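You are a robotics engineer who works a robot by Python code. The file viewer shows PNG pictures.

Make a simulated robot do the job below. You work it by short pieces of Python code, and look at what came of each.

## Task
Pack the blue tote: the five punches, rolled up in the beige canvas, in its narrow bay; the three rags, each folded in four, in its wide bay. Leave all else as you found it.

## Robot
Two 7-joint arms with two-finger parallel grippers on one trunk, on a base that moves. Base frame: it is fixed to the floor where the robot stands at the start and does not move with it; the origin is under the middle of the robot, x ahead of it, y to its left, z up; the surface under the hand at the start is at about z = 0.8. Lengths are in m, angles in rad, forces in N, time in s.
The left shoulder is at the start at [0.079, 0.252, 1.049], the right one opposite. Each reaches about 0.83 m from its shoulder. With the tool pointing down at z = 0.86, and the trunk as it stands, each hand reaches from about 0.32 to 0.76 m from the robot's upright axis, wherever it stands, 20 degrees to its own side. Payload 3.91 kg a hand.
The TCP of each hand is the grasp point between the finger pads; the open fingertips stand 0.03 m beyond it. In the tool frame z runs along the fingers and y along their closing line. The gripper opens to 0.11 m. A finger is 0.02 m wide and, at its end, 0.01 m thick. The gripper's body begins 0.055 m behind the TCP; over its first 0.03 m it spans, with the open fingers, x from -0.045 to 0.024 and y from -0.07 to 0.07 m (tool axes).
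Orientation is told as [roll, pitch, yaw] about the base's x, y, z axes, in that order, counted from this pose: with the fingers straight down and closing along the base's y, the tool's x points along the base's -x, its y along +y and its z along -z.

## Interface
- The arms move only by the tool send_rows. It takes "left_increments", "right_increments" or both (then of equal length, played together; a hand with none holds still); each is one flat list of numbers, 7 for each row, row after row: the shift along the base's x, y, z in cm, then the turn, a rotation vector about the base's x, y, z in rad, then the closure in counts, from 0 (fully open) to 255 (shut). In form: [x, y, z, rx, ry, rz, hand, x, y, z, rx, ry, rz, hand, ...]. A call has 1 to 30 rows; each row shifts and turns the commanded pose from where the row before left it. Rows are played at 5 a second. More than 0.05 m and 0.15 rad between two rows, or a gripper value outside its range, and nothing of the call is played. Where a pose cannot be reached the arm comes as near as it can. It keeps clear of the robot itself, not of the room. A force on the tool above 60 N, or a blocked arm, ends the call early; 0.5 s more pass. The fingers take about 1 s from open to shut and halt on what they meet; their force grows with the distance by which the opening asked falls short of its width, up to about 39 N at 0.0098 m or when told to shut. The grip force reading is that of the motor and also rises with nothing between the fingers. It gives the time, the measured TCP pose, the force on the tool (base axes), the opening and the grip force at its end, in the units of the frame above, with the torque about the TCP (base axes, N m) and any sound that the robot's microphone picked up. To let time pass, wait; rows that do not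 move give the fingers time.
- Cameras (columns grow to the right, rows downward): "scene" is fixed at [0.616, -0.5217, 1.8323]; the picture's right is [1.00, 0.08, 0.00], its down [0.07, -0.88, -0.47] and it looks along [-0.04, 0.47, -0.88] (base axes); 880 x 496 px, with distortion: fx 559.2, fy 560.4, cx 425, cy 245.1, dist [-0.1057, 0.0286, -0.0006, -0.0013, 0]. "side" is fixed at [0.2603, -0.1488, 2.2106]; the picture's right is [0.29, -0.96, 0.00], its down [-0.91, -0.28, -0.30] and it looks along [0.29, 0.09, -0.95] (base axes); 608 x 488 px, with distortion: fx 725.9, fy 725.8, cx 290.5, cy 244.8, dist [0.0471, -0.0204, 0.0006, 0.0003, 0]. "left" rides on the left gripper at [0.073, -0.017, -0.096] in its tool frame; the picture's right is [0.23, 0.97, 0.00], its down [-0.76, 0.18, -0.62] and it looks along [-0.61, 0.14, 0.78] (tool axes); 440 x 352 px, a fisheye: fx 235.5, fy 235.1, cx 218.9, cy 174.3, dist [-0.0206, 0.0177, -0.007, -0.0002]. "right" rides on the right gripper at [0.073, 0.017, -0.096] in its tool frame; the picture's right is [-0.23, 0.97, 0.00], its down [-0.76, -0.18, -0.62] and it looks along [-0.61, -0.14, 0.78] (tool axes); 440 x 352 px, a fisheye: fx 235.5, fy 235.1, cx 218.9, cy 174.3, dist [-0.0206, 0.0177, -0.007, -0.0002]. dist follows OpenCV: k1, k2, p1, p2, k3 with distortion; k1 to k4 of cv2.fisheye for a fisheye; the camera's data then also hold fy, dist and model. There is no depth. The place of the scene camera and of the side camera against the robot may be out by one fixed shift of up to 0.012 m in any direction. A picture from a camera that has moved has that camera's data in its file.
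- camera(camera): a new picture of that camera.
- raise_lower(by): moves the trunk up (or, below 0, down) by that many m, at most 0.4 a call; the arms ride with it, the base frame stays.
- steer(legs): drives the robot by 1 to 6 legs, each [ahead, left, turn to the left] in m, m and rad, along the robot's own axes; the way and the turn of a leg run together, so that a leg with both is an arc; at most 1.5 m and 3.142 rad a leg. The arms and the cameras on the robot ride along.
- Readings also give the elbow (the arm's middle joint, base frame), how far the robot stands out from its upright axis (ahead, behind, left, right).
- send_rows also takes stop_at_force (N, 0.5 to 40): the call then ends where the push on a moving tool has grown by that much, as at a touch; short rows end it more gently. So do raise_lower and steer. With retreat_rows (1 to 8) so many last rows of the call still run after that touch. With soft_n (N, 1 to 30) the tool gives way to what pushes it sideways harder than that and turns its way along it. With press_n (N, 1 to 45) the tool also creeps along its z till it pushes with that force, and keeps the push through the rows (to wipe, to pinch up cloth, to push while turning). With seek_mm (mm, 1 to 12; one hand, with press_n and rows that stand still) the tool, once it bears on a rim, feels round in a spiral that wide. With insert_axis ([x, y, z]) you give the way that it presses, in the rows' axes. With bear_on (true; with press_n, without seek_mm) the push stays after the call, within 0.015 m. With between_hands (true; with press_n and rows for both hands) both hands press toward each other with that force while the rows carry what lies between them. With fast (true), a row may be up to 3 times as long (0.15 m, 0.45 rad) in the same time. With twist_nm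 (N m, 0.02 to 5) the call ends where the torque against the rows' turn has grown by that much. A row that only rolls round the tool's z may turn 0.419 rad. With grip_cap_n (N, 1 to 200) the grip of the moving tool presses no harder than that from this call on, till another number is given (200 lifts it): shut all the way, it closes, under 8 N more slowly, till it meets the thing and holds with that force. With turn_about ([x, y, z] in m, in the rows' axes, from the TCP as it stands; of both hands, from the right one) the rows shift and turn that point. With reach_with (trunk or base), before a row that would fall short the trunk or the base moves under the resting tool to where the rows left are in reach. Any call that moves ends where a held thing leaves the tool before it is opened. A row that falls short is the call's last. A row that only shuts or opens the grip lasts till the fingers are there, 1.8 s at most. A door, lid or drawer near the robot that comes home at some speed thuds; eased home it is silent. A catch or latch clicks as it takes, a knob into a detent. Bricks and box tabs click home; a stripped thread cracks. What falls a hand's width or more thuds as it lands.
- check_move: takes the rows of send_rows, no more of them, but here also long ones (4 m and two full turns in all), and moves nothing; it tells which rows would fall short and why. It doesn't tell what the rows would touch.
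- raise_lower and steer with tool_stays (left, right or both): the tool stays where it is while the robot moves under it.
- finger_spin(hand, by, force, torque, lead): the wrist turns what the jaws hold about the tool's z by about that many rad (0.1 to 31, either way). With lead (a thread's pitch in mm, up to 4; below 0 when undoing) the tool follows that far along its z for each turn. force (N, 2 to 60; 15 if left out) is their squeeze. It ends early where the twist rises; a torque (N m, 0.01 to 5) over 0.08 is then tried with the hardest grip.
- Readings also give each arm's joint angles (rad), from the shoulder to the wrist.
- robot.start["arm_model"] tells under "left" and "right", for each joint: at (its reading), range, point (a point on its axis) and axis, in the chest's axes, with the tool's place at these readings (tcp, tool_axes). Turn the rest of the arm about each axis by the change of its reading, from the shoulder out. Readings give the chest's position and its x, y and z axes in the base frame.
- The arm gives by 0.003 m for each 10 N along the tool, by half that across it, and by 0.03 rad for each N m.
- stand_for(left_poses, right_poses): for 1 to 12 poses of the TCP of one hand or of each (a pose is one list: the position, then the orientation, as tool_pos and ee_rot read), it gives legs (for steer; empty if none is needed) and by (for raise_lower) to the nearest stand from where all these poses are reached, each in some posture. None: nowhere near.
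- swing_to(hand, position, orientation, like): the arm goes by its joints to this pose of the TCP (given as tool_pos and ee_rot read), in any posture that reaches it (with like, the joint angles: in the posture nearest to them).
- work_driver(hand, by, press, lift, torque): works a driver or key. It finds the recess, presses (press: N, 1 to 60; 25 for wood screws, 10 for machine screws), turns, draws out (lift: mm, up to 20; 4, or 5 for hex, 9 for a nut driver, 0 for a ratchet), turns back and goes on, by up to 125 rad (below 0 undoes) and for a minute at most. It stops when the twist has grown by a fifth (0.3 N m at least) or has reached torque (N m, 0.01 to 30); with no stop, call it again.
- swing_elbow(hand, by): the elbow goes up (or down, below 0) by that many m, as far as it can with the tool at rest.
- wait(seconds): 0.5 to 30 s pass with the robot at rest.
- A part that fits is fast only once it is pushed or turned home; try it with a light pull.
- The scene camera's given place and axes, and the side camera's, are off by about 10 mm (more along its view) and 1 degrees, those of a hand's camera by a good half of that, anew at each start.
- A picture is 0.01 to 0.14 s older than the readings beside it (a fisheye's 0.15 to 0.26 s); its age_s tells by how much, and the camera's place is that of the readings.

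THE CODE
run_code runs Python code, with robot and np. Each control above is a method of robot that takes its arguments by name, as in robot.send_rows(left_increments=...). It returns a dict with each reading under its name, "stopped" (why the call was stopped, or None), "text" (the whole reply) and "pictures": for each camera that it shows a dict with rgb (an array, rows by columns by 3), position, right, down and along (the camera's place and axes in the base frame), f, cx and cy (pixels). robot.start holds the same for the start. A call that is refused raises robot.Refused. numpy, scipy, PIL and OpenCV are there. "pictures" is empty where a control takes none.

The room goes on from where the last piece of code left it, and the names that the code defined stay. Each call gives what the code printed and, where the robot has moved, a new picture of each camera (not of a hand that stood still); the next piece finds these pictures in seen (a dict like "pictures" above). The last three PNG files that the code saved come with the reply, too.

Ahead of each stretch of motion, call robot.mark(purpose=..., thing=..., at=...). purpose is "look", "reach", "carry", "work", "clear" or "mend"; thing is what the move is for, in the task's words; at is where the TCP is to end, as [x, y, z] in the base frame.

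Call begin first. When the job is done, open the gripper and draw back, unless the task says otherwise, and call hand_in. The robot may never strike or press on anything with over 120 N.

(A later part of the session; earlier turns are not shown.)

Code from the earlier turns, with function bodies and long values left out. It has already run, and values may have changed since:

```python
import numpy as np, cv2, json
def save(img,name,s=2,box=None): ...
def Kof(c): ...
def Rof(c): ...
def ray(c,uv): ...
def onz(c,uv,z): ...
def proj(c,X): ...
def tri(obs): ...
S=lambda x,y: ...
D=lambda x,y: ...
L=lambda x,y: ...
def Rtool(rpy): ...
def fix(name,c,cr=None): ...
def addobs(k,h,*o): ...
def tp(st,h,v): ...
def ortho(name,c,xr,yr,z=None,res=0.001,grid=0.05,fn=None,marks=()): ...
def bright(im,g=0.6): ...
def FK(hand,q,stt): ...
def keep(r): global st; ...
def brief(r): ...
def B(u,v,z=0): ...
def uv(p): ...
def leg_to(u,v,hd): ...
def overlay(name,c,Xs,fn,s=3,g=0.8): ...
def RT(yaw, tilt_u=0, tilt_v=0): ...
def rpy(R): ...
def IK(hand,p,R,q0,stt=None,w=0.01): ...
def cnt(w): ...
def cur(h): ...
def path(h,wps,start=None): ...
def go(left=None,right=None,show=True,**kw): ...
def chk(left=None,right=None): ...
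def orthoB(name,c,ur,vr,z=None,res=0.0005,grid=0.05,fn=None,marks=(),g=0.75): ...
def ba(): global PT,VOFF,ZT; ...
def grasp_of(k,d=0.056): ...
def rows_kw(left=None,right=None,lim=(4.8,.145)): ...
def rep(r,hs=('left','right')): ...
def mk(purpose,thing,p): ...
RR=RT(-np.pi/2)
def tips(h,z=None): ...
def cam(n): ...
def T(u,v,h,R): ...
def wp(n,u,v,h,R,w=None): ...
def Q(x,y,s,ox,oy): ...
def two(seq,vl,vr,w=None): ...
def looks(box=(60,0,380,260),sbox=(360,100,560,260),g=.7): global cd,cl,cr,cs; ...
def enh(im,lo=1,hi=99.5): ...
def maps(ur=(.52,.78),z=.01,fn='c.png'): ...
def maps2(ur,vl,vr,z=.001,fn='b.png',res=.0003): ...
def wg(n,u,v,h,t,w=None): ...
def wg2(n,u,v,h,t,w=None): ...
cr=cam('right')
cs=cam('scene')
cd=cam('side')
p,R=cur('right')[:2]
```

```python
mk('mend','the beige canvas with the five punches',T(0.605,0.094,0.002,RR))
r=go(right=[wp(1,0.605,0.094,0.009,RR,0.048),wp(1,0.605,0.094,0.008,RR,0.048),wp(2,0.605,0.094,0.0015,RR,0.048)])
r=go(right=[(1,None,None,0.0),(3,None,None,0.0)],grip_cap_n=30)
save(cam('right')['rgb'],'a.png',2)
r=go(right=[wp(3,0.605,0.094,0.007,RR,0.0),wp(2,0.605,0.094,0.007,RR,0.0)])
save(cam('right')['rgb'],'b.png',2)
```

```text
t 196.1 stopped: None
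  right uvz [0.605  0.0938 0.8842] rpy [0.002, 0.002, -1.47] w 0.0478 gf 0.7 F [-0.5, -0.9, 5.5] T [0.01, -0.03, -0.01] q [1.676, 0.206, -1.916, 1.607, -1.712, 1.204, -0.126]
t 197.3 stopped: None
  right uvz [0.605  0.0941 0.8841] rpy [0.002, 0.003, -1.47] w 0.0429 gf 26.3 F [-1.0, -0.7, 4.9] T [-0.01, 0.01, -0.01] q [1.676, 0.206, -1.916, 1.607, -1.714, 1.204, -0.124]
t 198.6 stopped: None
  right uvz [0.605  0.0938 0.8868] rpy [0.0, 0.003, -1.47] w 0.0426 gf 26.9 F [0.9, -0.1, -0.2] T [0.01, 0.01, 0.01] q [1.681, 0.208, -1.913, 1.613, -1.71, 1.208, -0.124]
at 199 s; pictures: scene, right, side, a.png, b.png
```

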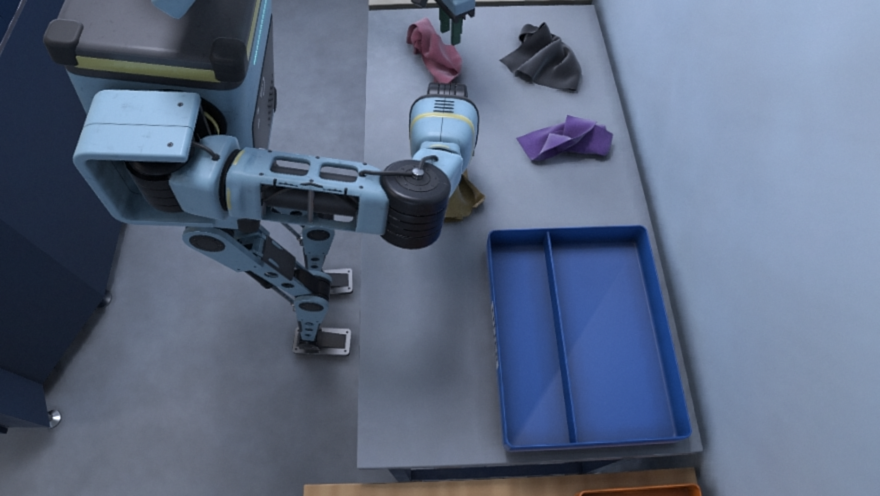

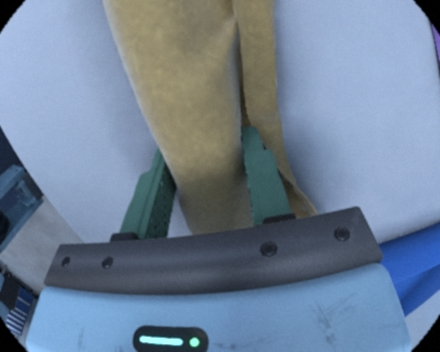

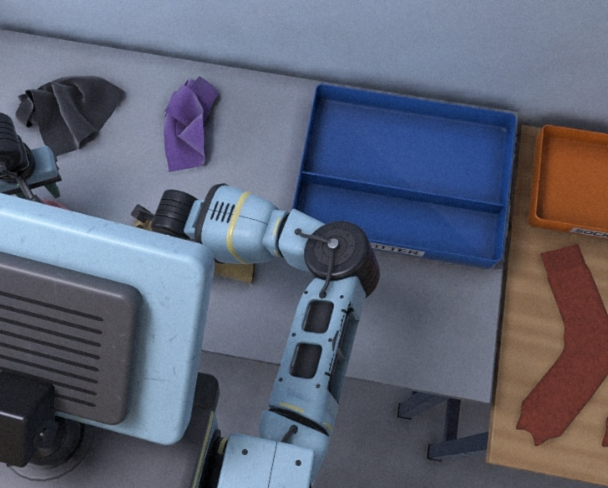

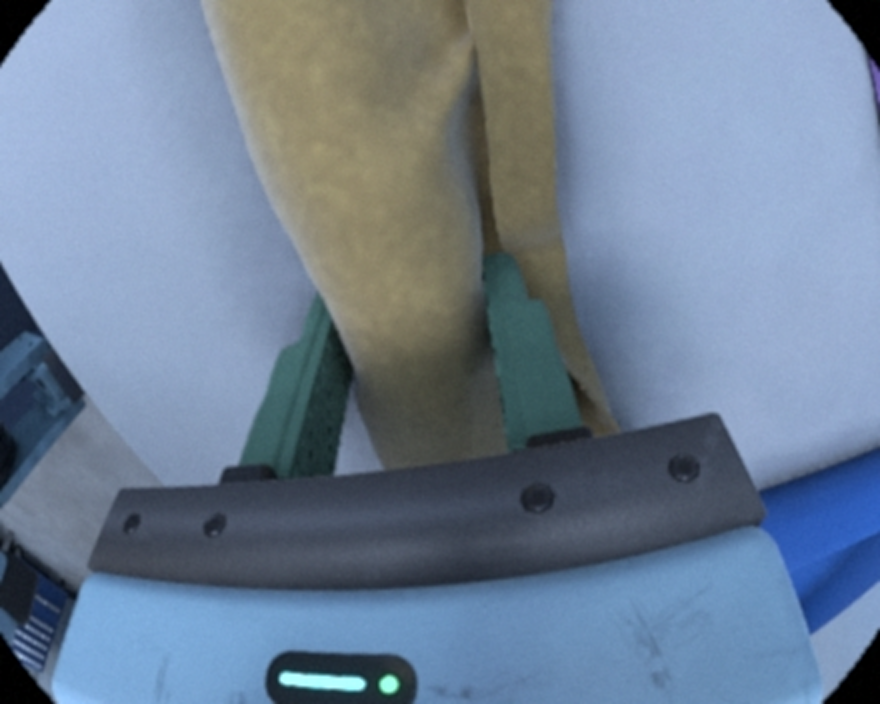

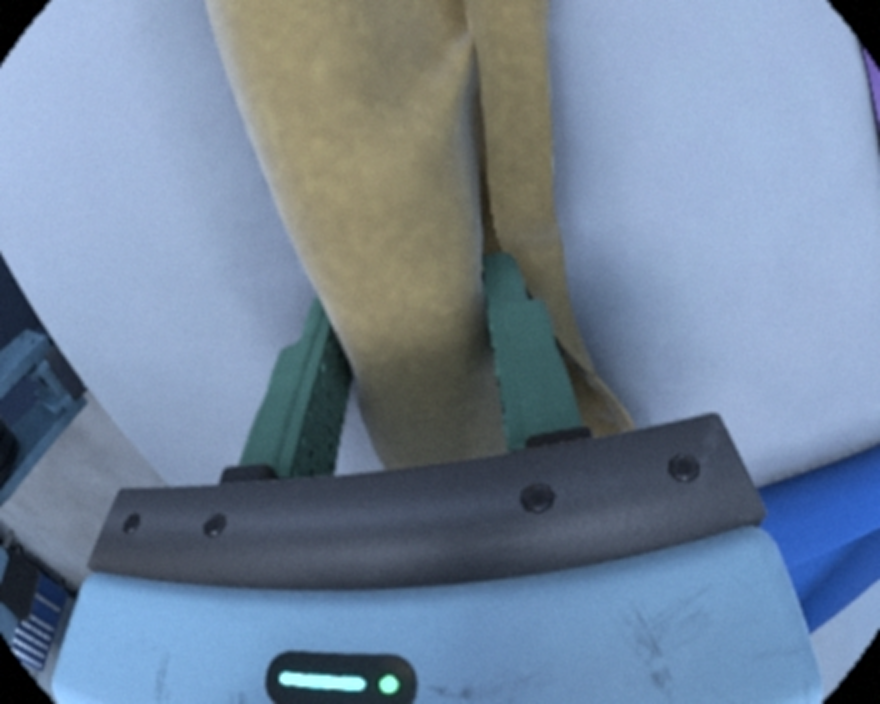

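```python
mk('carry','the beige canvas with the five punches',T(0.742,-0.27,0.008,RR))
r=go(right=[wp(3,0.605,0.094,0.011,RR,0.0),wp(2,0.605,0.094,0.011,RR,0.0)])
save(cam('right')['rgb'],'a.png',2)
```

```text
t 200.2 stopped: None
  right uvz [0.6045 0.0947 0.8937] rpy [-0.004, -0.004, -1.47] w 0.0296 gf 26.9 F [-0.2, -0.1, 0.4] T [0.02, 0.0, 0.0] q [1.691, 0.206, -1.906, 1.618, -1.696, 1.225, -0.124]
at 200 s; pictures: scene, right, side, a.png
```

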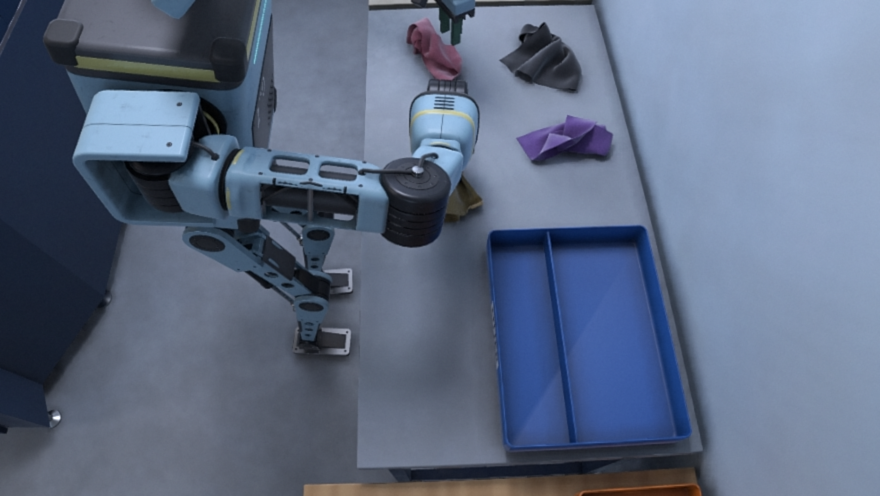

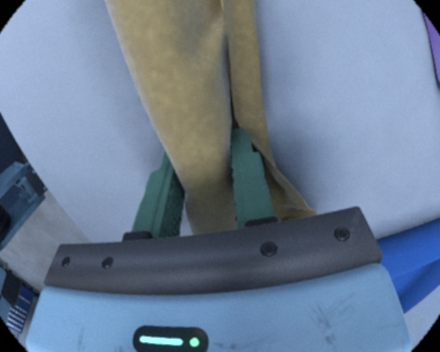

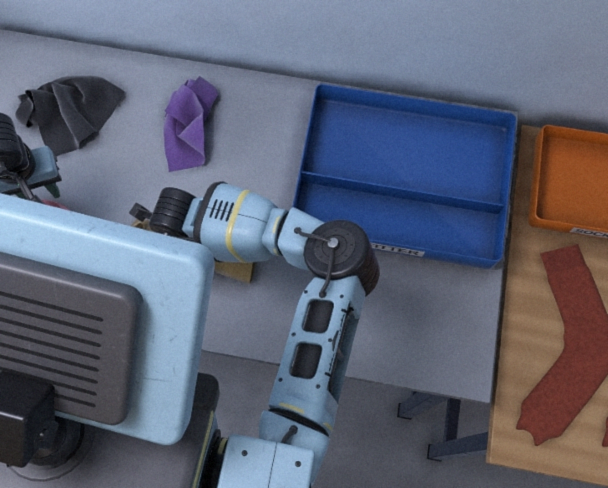

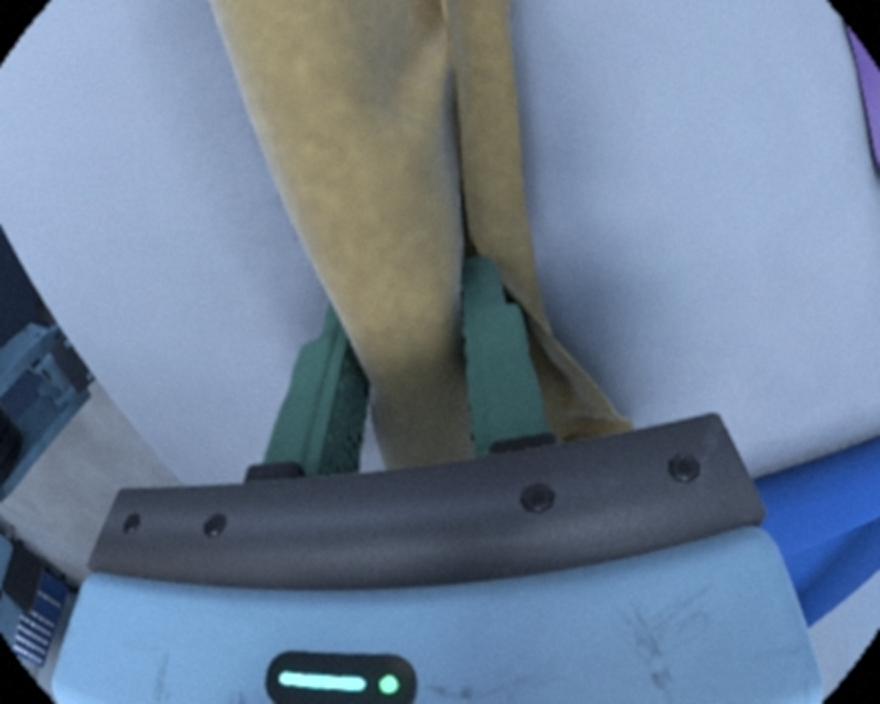

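```python
mk('mend','the beige canvas with the five punches',T(0.605,0.094,0.002,RR))
r=go(right=[wp(1,0.605,0.094,0.011,RR,0.036),wp(1,0.605,0.094,0.010,RR,0.036),wp(2,0.605,0.094,0.002,RR,0.036)])
r=go(right=[(1,None,None,0.0),(3,None,None,0.0)],grip_cap_n=22)
save(cam('right')['rgb'],'a.png',2)
mk('carry','the beige canvas with the five punches',T(0.742,-0.27,0.008,RR))
r=go(right=[wp(5,0.605,0.094,0.011,RR,0.0),wp(2,0.605,0.094,0.011,RR,0.0)])
save(cam('right')['rgb'],'b.png',2)
```

```text
t 201.5 stopped: None
  right uvz [0.6055 0.0934 0.8848] rpy [-0.002, -0.004, -1.47] w 0.0359 gf 0.8 F [0.6, 0.2, 1.6] T [-0.03, -0.01, 0.02] q [1.677, 0.204, -1.915, 1.602, -1.709, 1.213, -0.129]
t 202.8 stopped: None
  right uvz [0.6053 0.0936 0.8845] rpy [0.002, -0.004, -1.469] w 0.0304 gf 18.8 F [-0.1, -0.4, 3.5] T [0.0, -0.02, 0.01] q [1.676, 0.204, -1.915, 1.604, -1.712, 1.213, -0.126]
t 204.3 stopped: None
  right uvz [0.6047 0.0934 0.8917] rpy [0.0, 0.002, -1.473] w 0.0294 gf 20.6 F [-1.1, -0.1, -2.5] T [0.0, -0.04, 0.01] q [1.686, 0.213, -1.906, 1.621, -1.703, 1.218, -0.119]
at 204 s; pictures: scene, side, a.png, b.png
```

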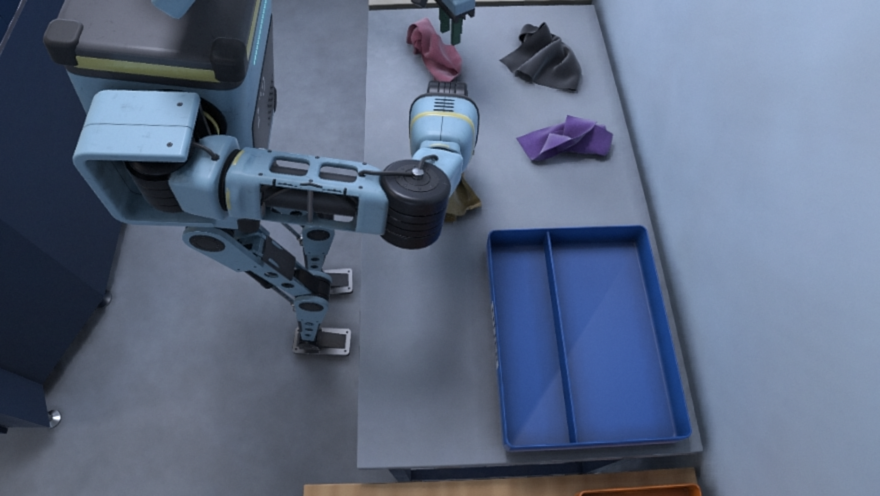

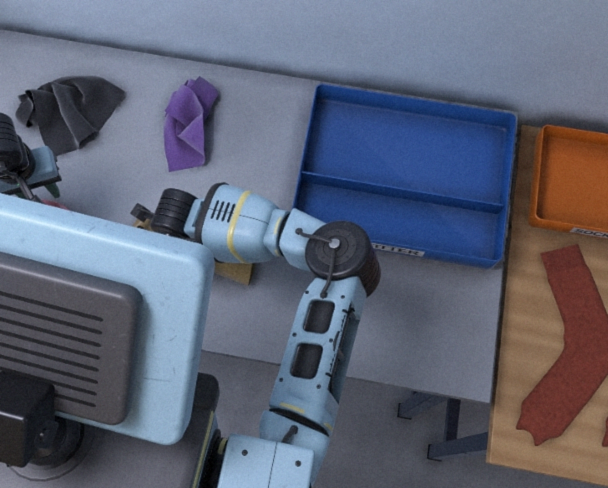

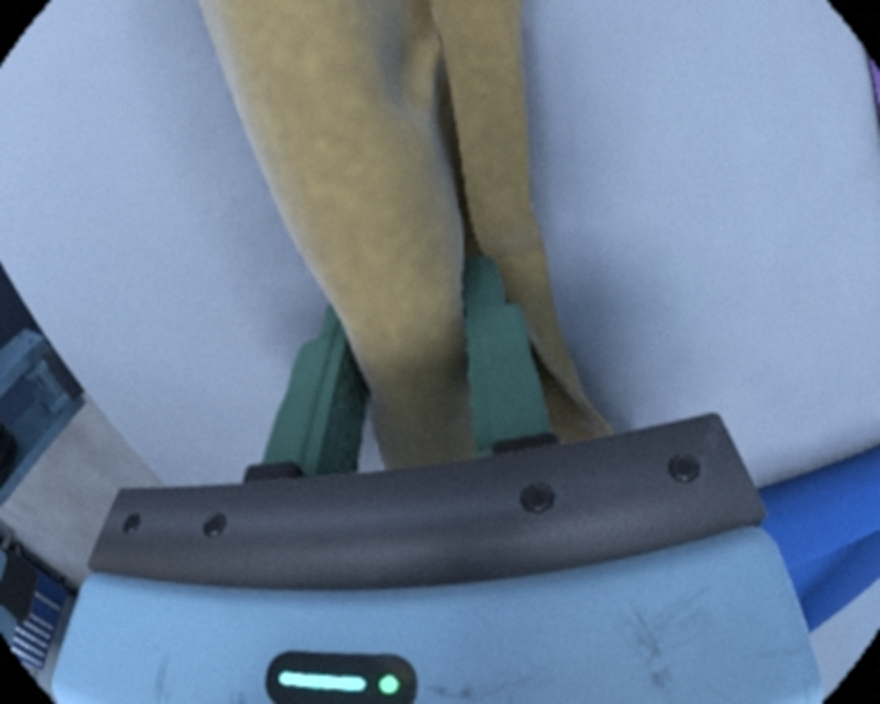

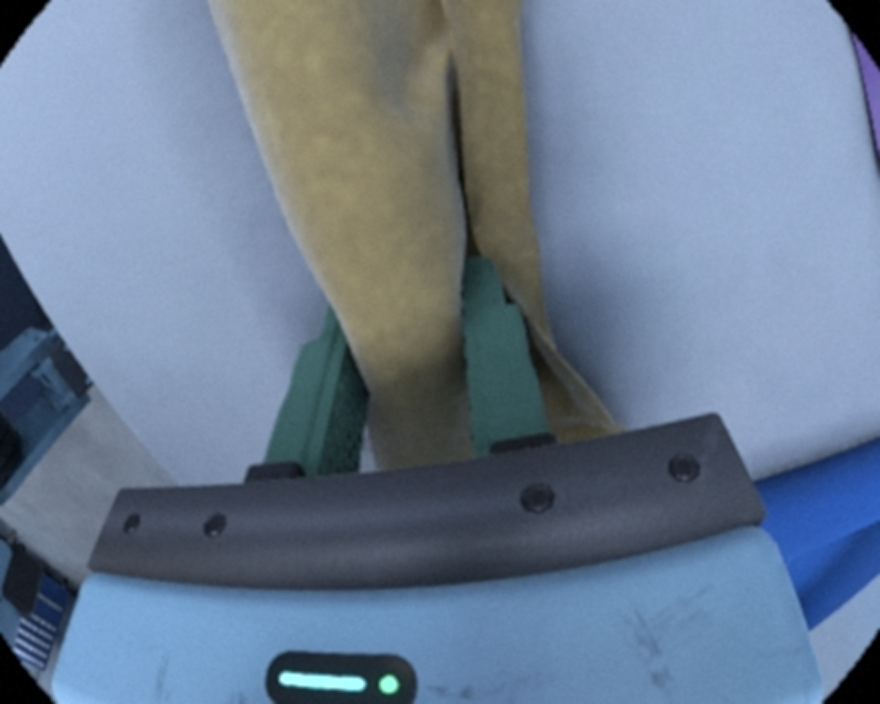

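```python
r=go(right=[wp(3,0.605,0.094,0.020,RR,0.0),wp(3,0.606,0.090,0.040,RR,0.0),(3,None,None,0.0)])
print(r.get('right_mean force'))
save(cam('right')['rgb'],'a.png',2)
save(cam('left')['rgb'],'b.png',2)
save(cam('scene')['rgb'],'c.png',4,box=(380,130,560,270))
```

```text
t 206.9 stopped: None
  right uvz [0.6063 0.0903 0.9227] rpy [0.0, 0.002, -1.473] w 0.0291 gf 23.3 F [0.0, 0.4, -5.2] T [-0.05, 0.01, 0.0] q [1.737, 0.237, -1.871, 1.665, -1.663, 1.262, -0.117]
[-0.12, 0.26, -5.18]
at 207 s; pictures: scene, right, side, a.png, b.png, c.png
```

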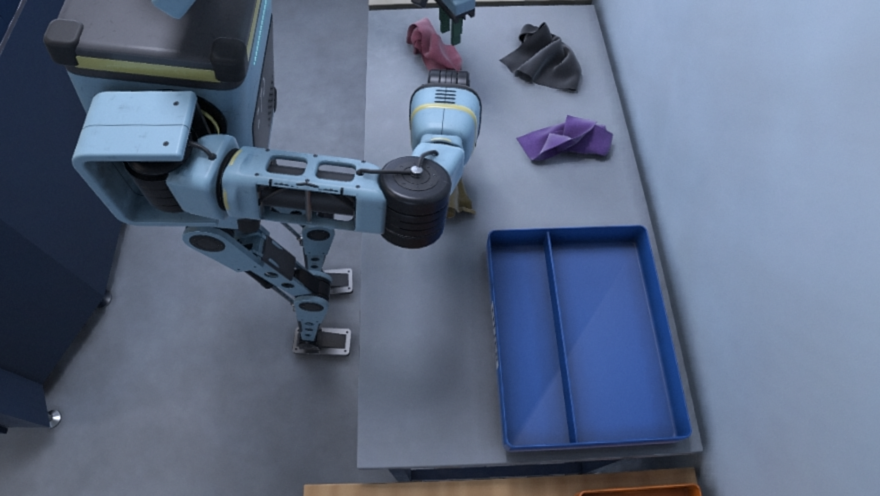

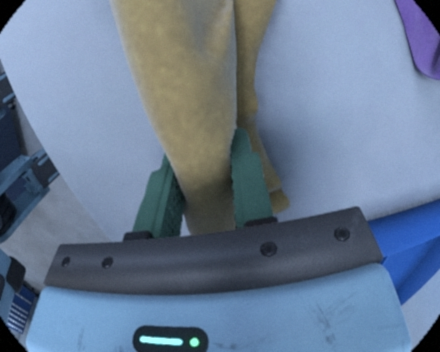

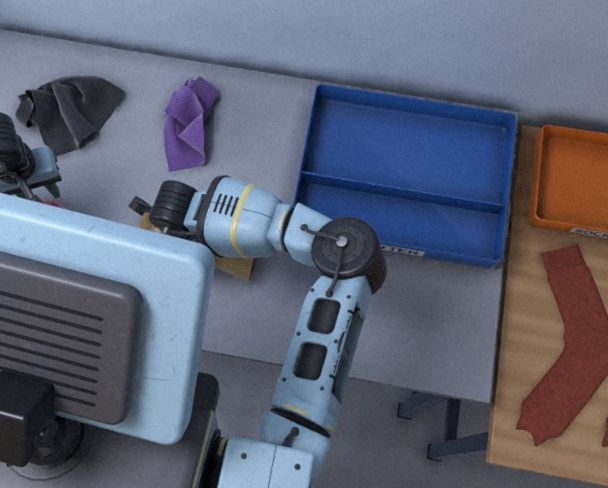

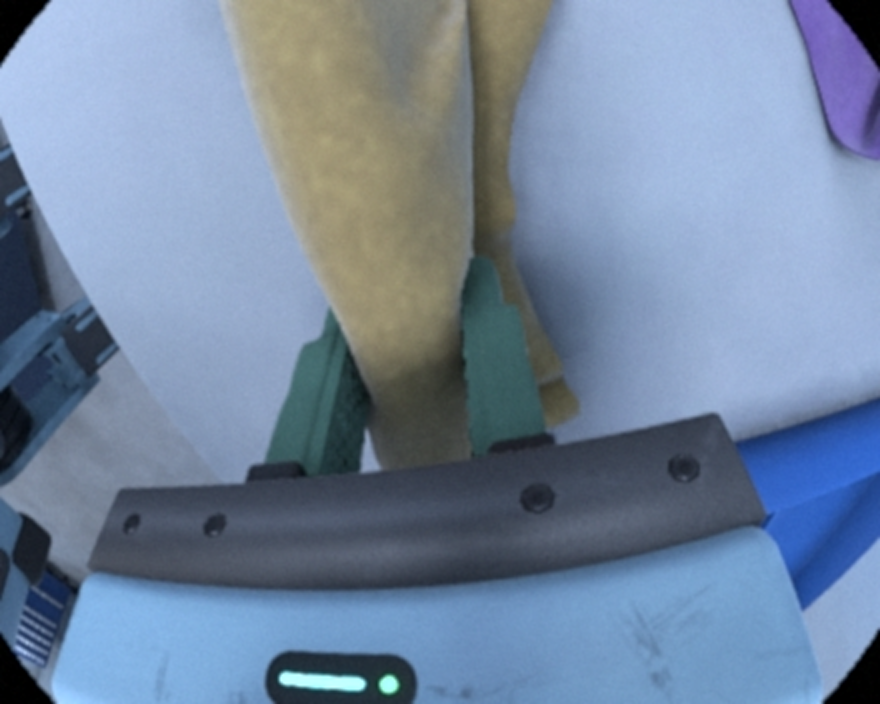

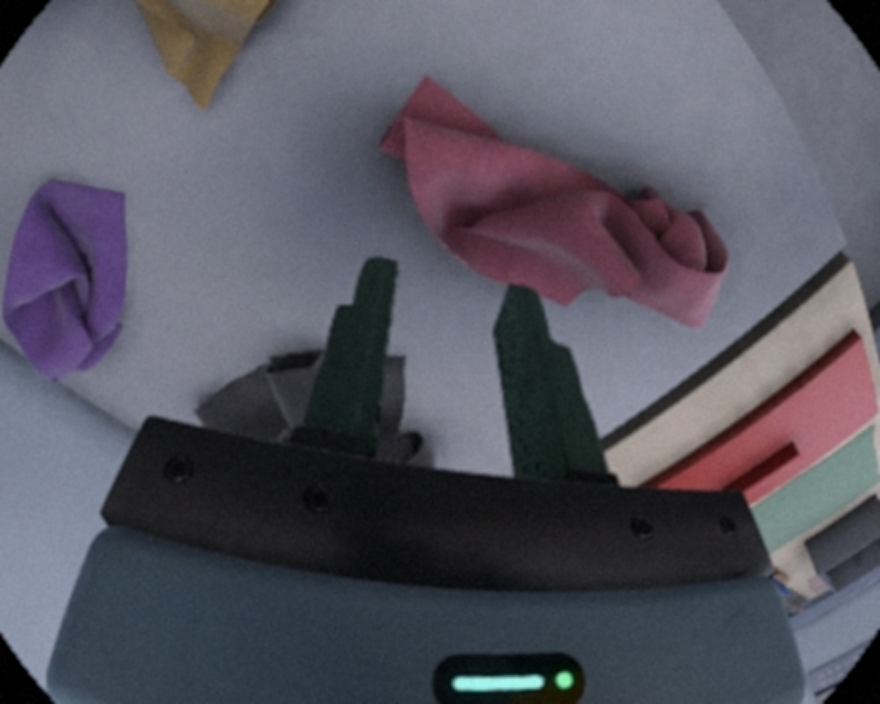

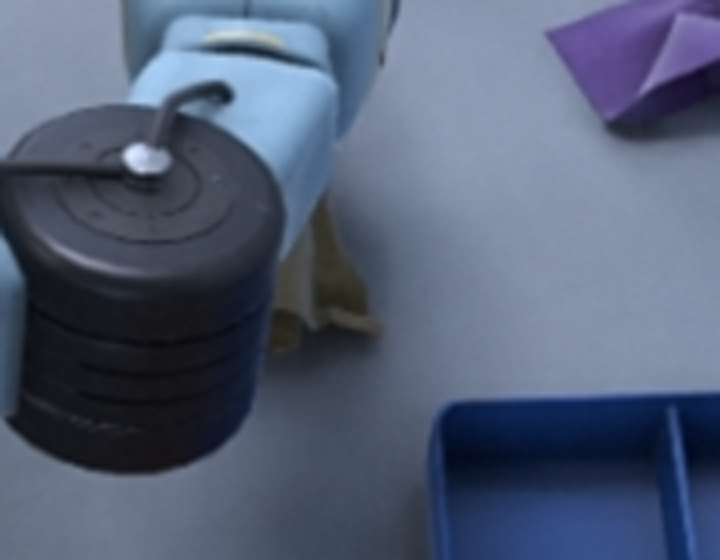

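```python
path=[wp(2,0.608,0.070,0.052,RR,0.0),wp(3,0.610,0.000,0.068,RR,0.0),wp(7,0.615,-0.200,0.075,RR,0.0),wp(4,0.622,-0.268,0.075,RR,0.0),wp(2,0.630,-0.277,0.075,RR,0.0)]
chk(right=path+[wp(5,0.725,-0.277,0.072,RR,0.0),wp(5,0.75,-0.277,0.008,RR,0.0)])
r=go(right=path)
cr=cam('right');cs=cam('scene');cd=cam('side')
save(cr['rgb'],'a.png',2)
save(cs['rgb'],'b.png',3,box=(380,200,720,470))
save(cd['rgb'],'c.png',3,box=(260,60,560,340))
```

```text
Traceback (most recent call last):
  File "code70", line 2, in <module>
    chk(right=path+[wp(5,0.725,-0.277,0.072,RR,0.0),wp(5,0.75,-0.277,0.008,RR,0.0)])
    ~~~^^^^^^^^^^^^^^^^^^^^^^^^^^^^^^^^^^^^^^^^^^^^^^^^^^^^^^^^^^^^^^^^^^^^^^^^^^^^^
  File "code9", line 56, in chk
    rs,n=rows_kw(left,right)
         ~~~~~~~^^^^^^^^^^^^
  File "code16", line 6, in rows_kw
    rs={h:path(h,w) for h,w in W.items()}; bad=False
          ~~~~^^^^^
TypeError: 'list' object is not callable
at 207 s; pictures: none, as the robot has not moved
```

```python
import linecache
PP=path
src=''.join(linecache.cache['code9'][2])
i=src.index('def path(');j=src.index('def rows_kw')
exec(src[i:j],globals())
chk(right=PP+[wp(5,0.725,-0.277,0.072,RR,0.0),wp(5,0.75,-0.277,0.008,RR,0.0)])
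r=go(right=PP)
cr=cam('right');cs=cam('scene');cd=cam('side')
save(cr['rgb'],'a.png',2)
save(cs['rgb'],'b.png',3,box=(380,200,720,470))
save(cd['rgb'],'c.png',3,box=(260,60,560,340))
```

```text
every row is in reach
t 211.5 stopped: None
  right uvz [ 0.6299 -0.2776  0.9568] rpy [0.0, 0.0, -1.468] w 0.0278 gf 22.5 F [0.4, 0.0, -5.3] T [0.01, 0.06, 0.01] q [1.869, 1.127, -1.937, 1.794, -1.609, 1.271, -0.908]
at 212 s; pictures: scene, right, side, a.png, b.png, c.png
```

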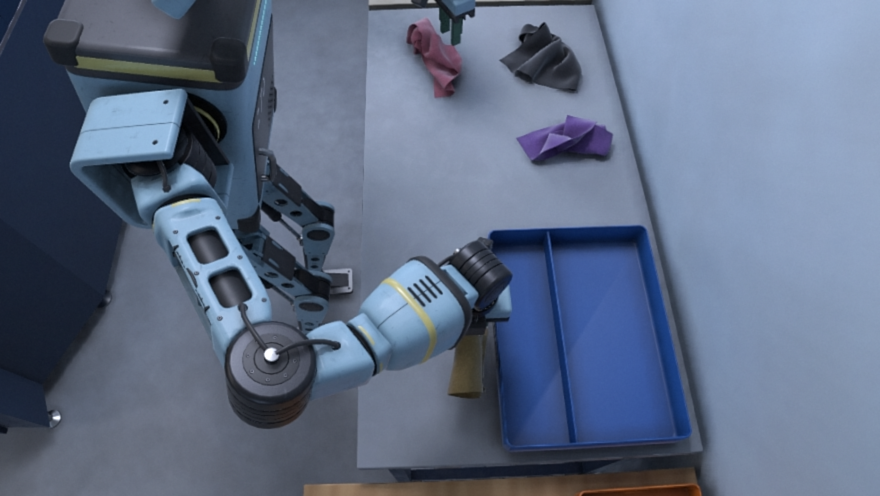

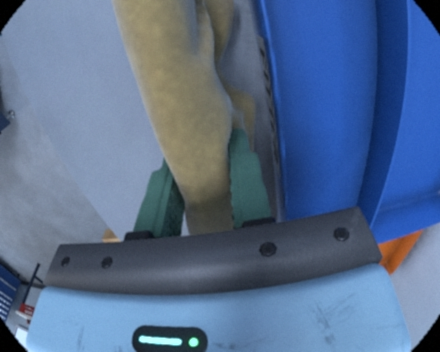

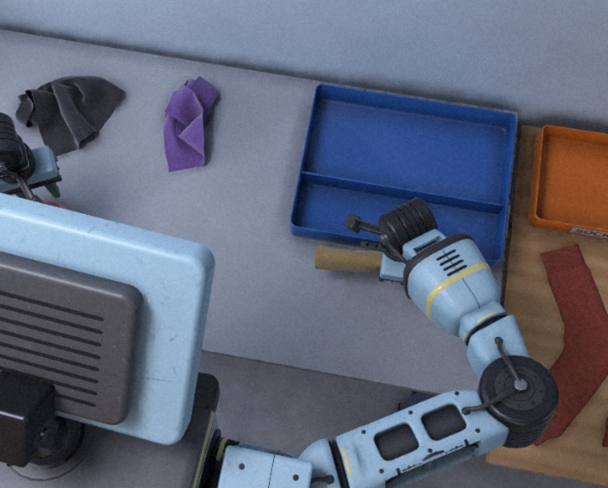

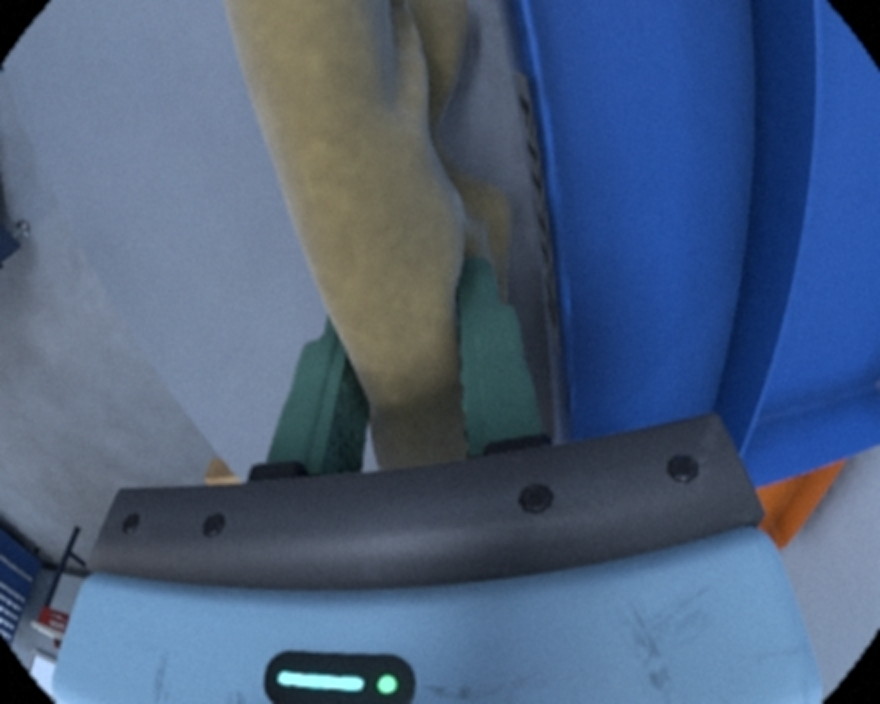

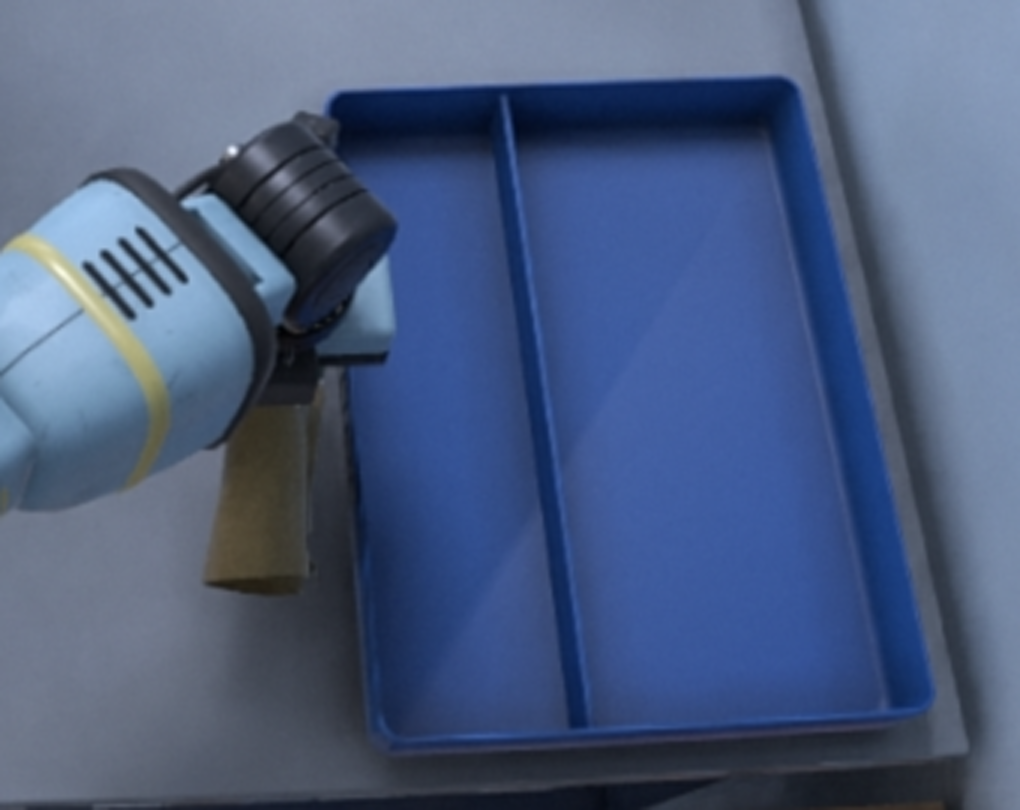

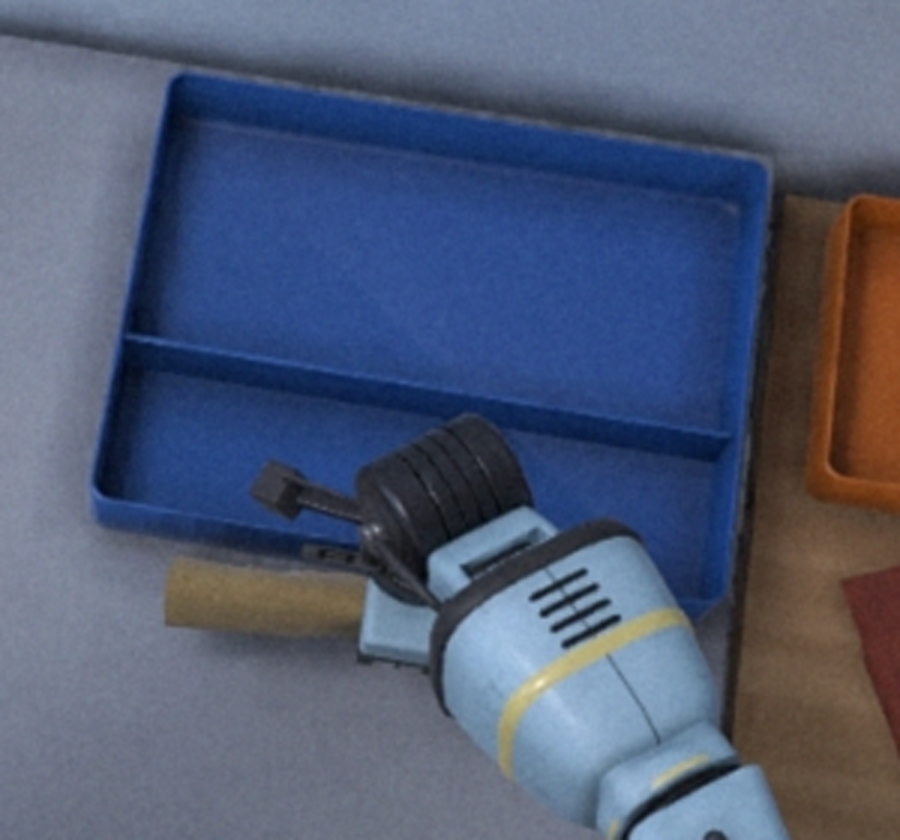

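```python
c=fix('right',cr)
for nm,px,z in [('rim',(553,200),0.91),('rim',(566,380),0.91),('rim',(525,20),.91),('div top',(810,200),0.90),('div top',(818,40),.90),('div top',(775,380),.90),('div foot',(748,150),0.856),('div foot',(735,340),0.856)]:
    print(nm,uv(onz(c,np.array(px)/2.,z)))
pts=[B(u,v,z) for u,z in((0.678,0.91),(0.797,0.90),(0.795,0.856)) for v in np.arange(-0.45,-0.06,0.02)]
overlay('right',cr,pts,'a.png',s=3)
```

```text
rim [ 0.6787 -0.2607  0.91  ]
rim [ 0.6781 -0.3406  0.91  ]
rim [ 0.6788 -0.2018  0.91  ]
div top [ 0.7968 -0.2759  0.9   ]
div top [ 0.7967 -0.2077  0.9   ]
div top [ 0.8012 -0.3803  0.9   ]
div foot [ 0.7908 -0.2673  0.856 ]
div foot [ 0.7982 -0.386   0.856 ]
at 212 s; pictures: a.png
```

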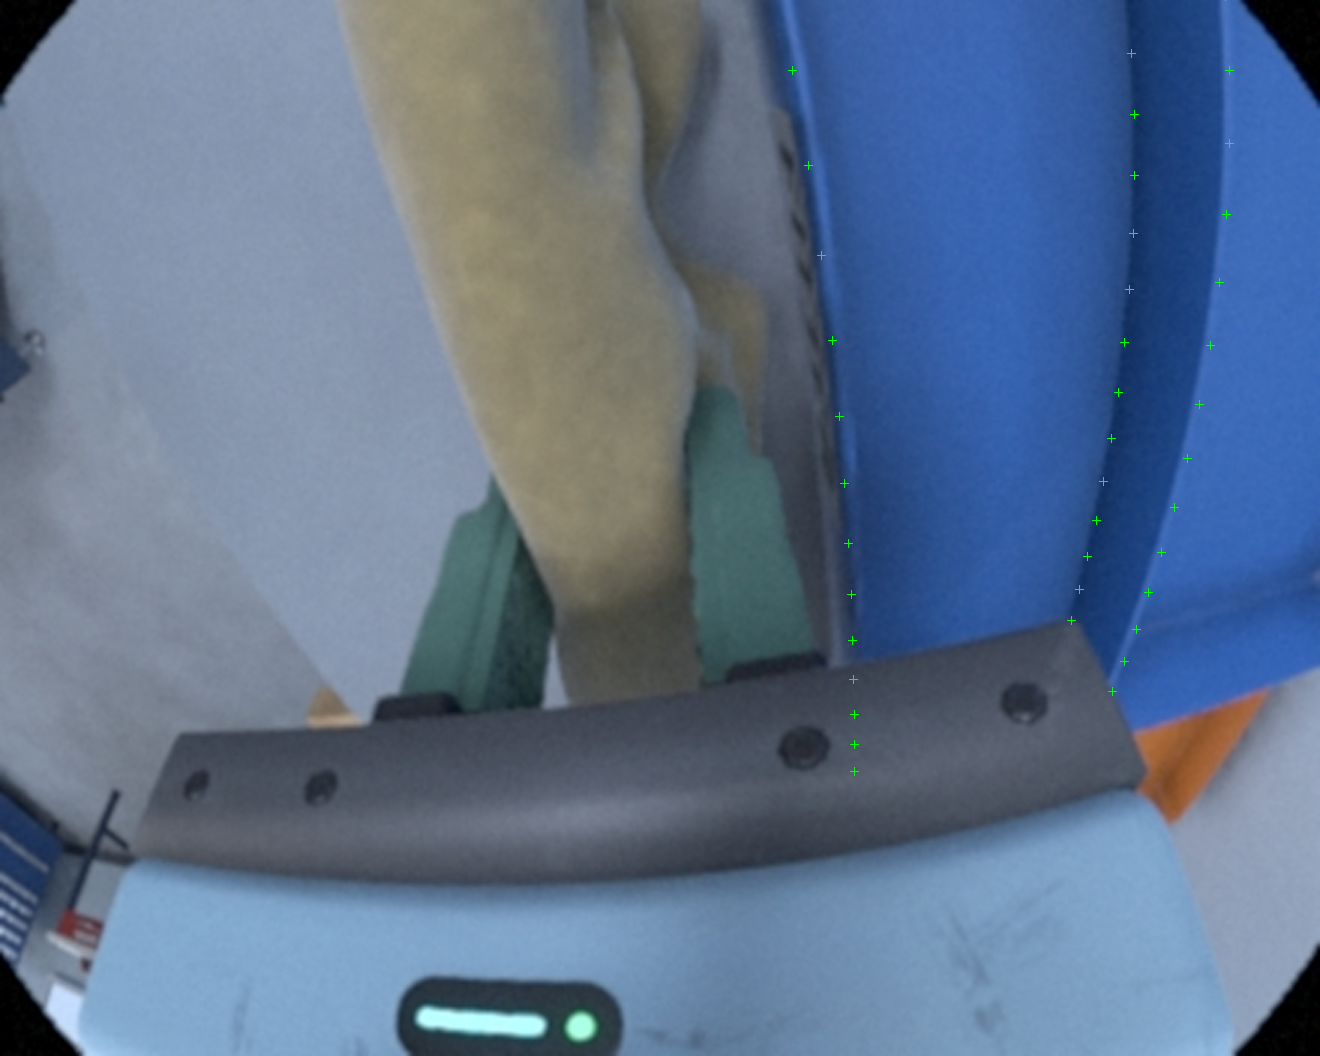

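```python
mk('carry','the beige canvas with the five punches',T(0.750,-0.277,0.008,RR))
r=go(right=[wp(3,0.672,-0.277,0.080,RR,0.0),wp(2,0.708,-0.277,0.073,RR,0.0),wp(1,0.721,-0.277,0.054,RR,0.0),wp(2,0.740,-0.277,0.032,RR,0.0),wp(2,0.750,-0.277,0.020,RR,0.0)])
cr=cam('right');cs=cam('scene');cd=cam('side')
save(cr['rgb'],'a.png',2)
save(cs['rgb'],'b.png',4,box=(440,200,660,470))
save(cd['rgb'],'c.png',4,box=(270,120,530,300))
```

```text
t 214.0 stopped: None
  right uvz [ 0.75   -0.2766  0.9028] rpy [0.002, -0.002, -1.468] w 0.0276 gf 22.0 F [-0.5, -0.5, -2.5] T [-0.01, -0.07, 0.01] q [1.696, 0.752, -1.888, 1.134, -1.471, 1.19, -1.201]
at 214 s; pictures: scene, right, side, a.png, b.png, c.png
```

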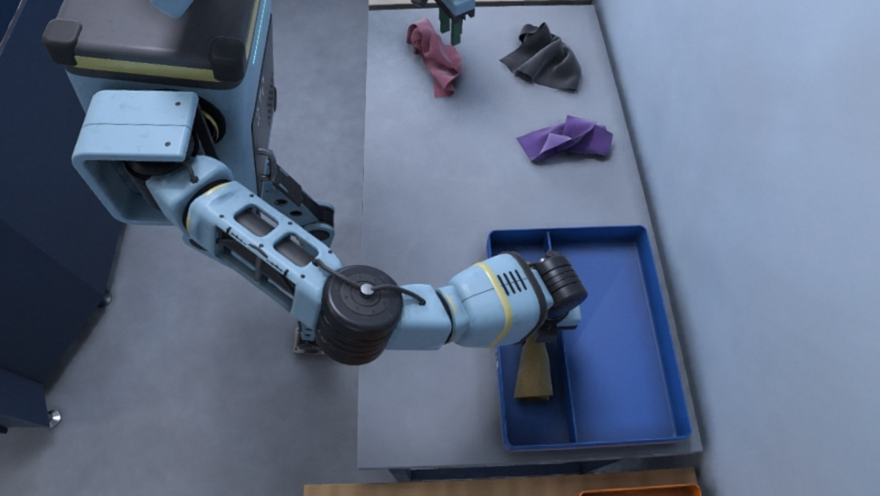

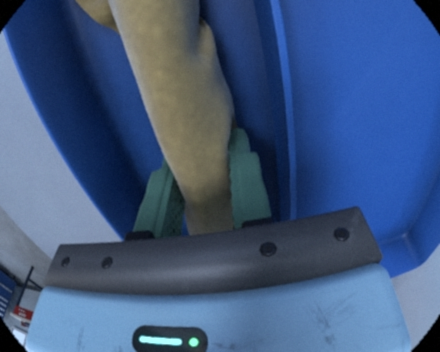

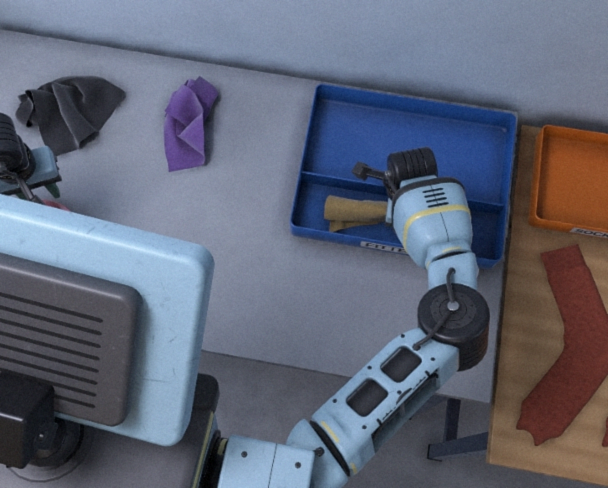

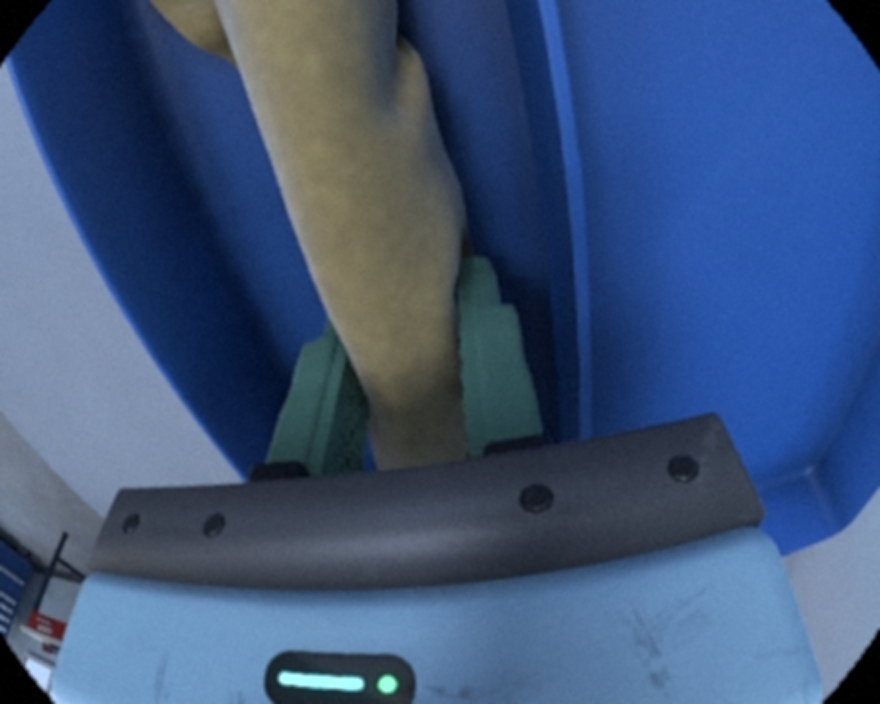

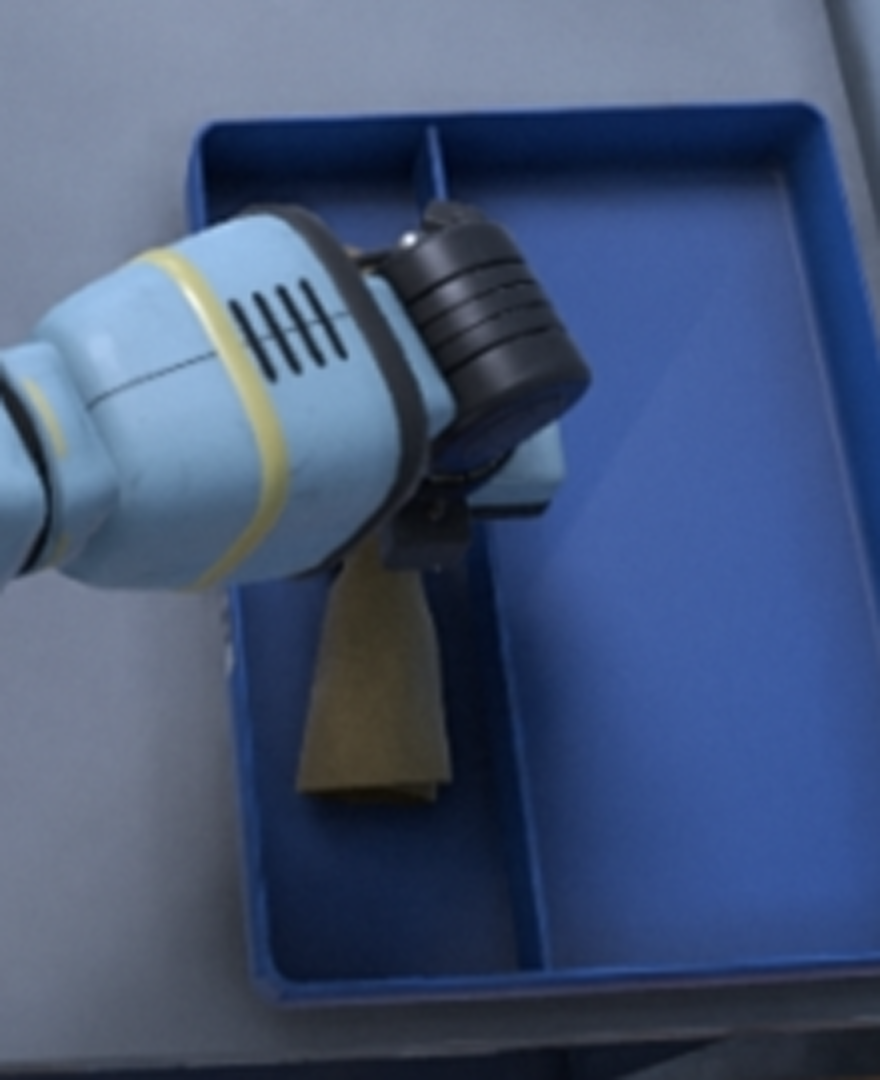

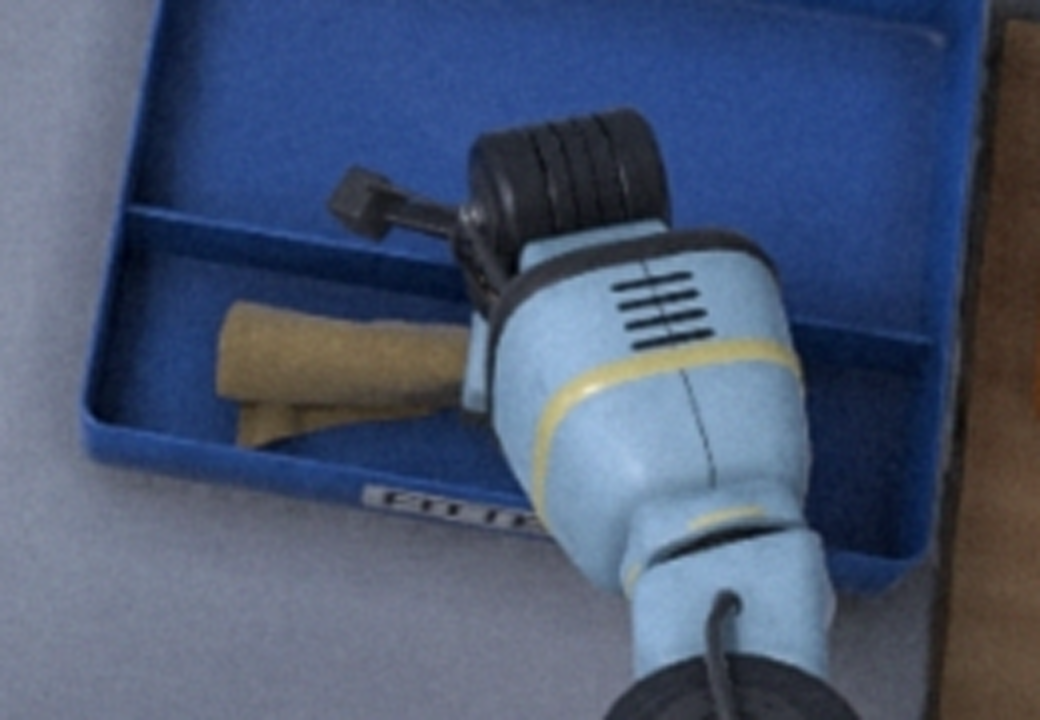

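```python
r=go(right=[wp(3,0.749,-0.277,0.014,RR,0.0)])
mk('clear','the beige canvas with the five punches',T(0.738,-0.277,0.09,RR))
r=go(right=[wp(1,0.749,-0.277,0.014,RR,0.030),wp(5,0.738,-0.277,0.014,RR,0.062),wp(1,0.738,-0.277,0.014,RR,0.062),wp(4,0.738,-0.277,0.09,RR,0.062)],grip_cap_n=200)
cr=cam('right');cs=cam('scene');cd=cam('side')
save(cr['rgb'],'a.png',2)
save(cs['rgb'],'b.png',4,box=(440,200,660,470))
save(cd['rgb'],'c.png',4,box=(270,120,530,300))
```

```text
t 215.0 stopped: None
  right uvz [ 0.7498 -0.2763  0.9016] rpy [0.006, -0.003, -1.475] w 0.0278 gf 22.7 F [-0.3, -1.1, 10.1] T [-0.03, -0.09, 0.04] q [1.691, 0.75, -1.888, 1.129, -1.475, 1.187, -1.192]
t 217.8 stopped: None
  right uvz [ 0.7367 -0.2779  0.9659] rpy [-0.007, 0.004, -1.469] w 0.0624 gf 0.1 F [0.0, -0.6, 0.0] T [0.08, 0.0, 0.0] q [1.833, 0.838, -1.895, 1.286, -1.454, 1.299, -1.147]
at 218 s; pictures: scene, right, side, a.png, b.png, c.png
```

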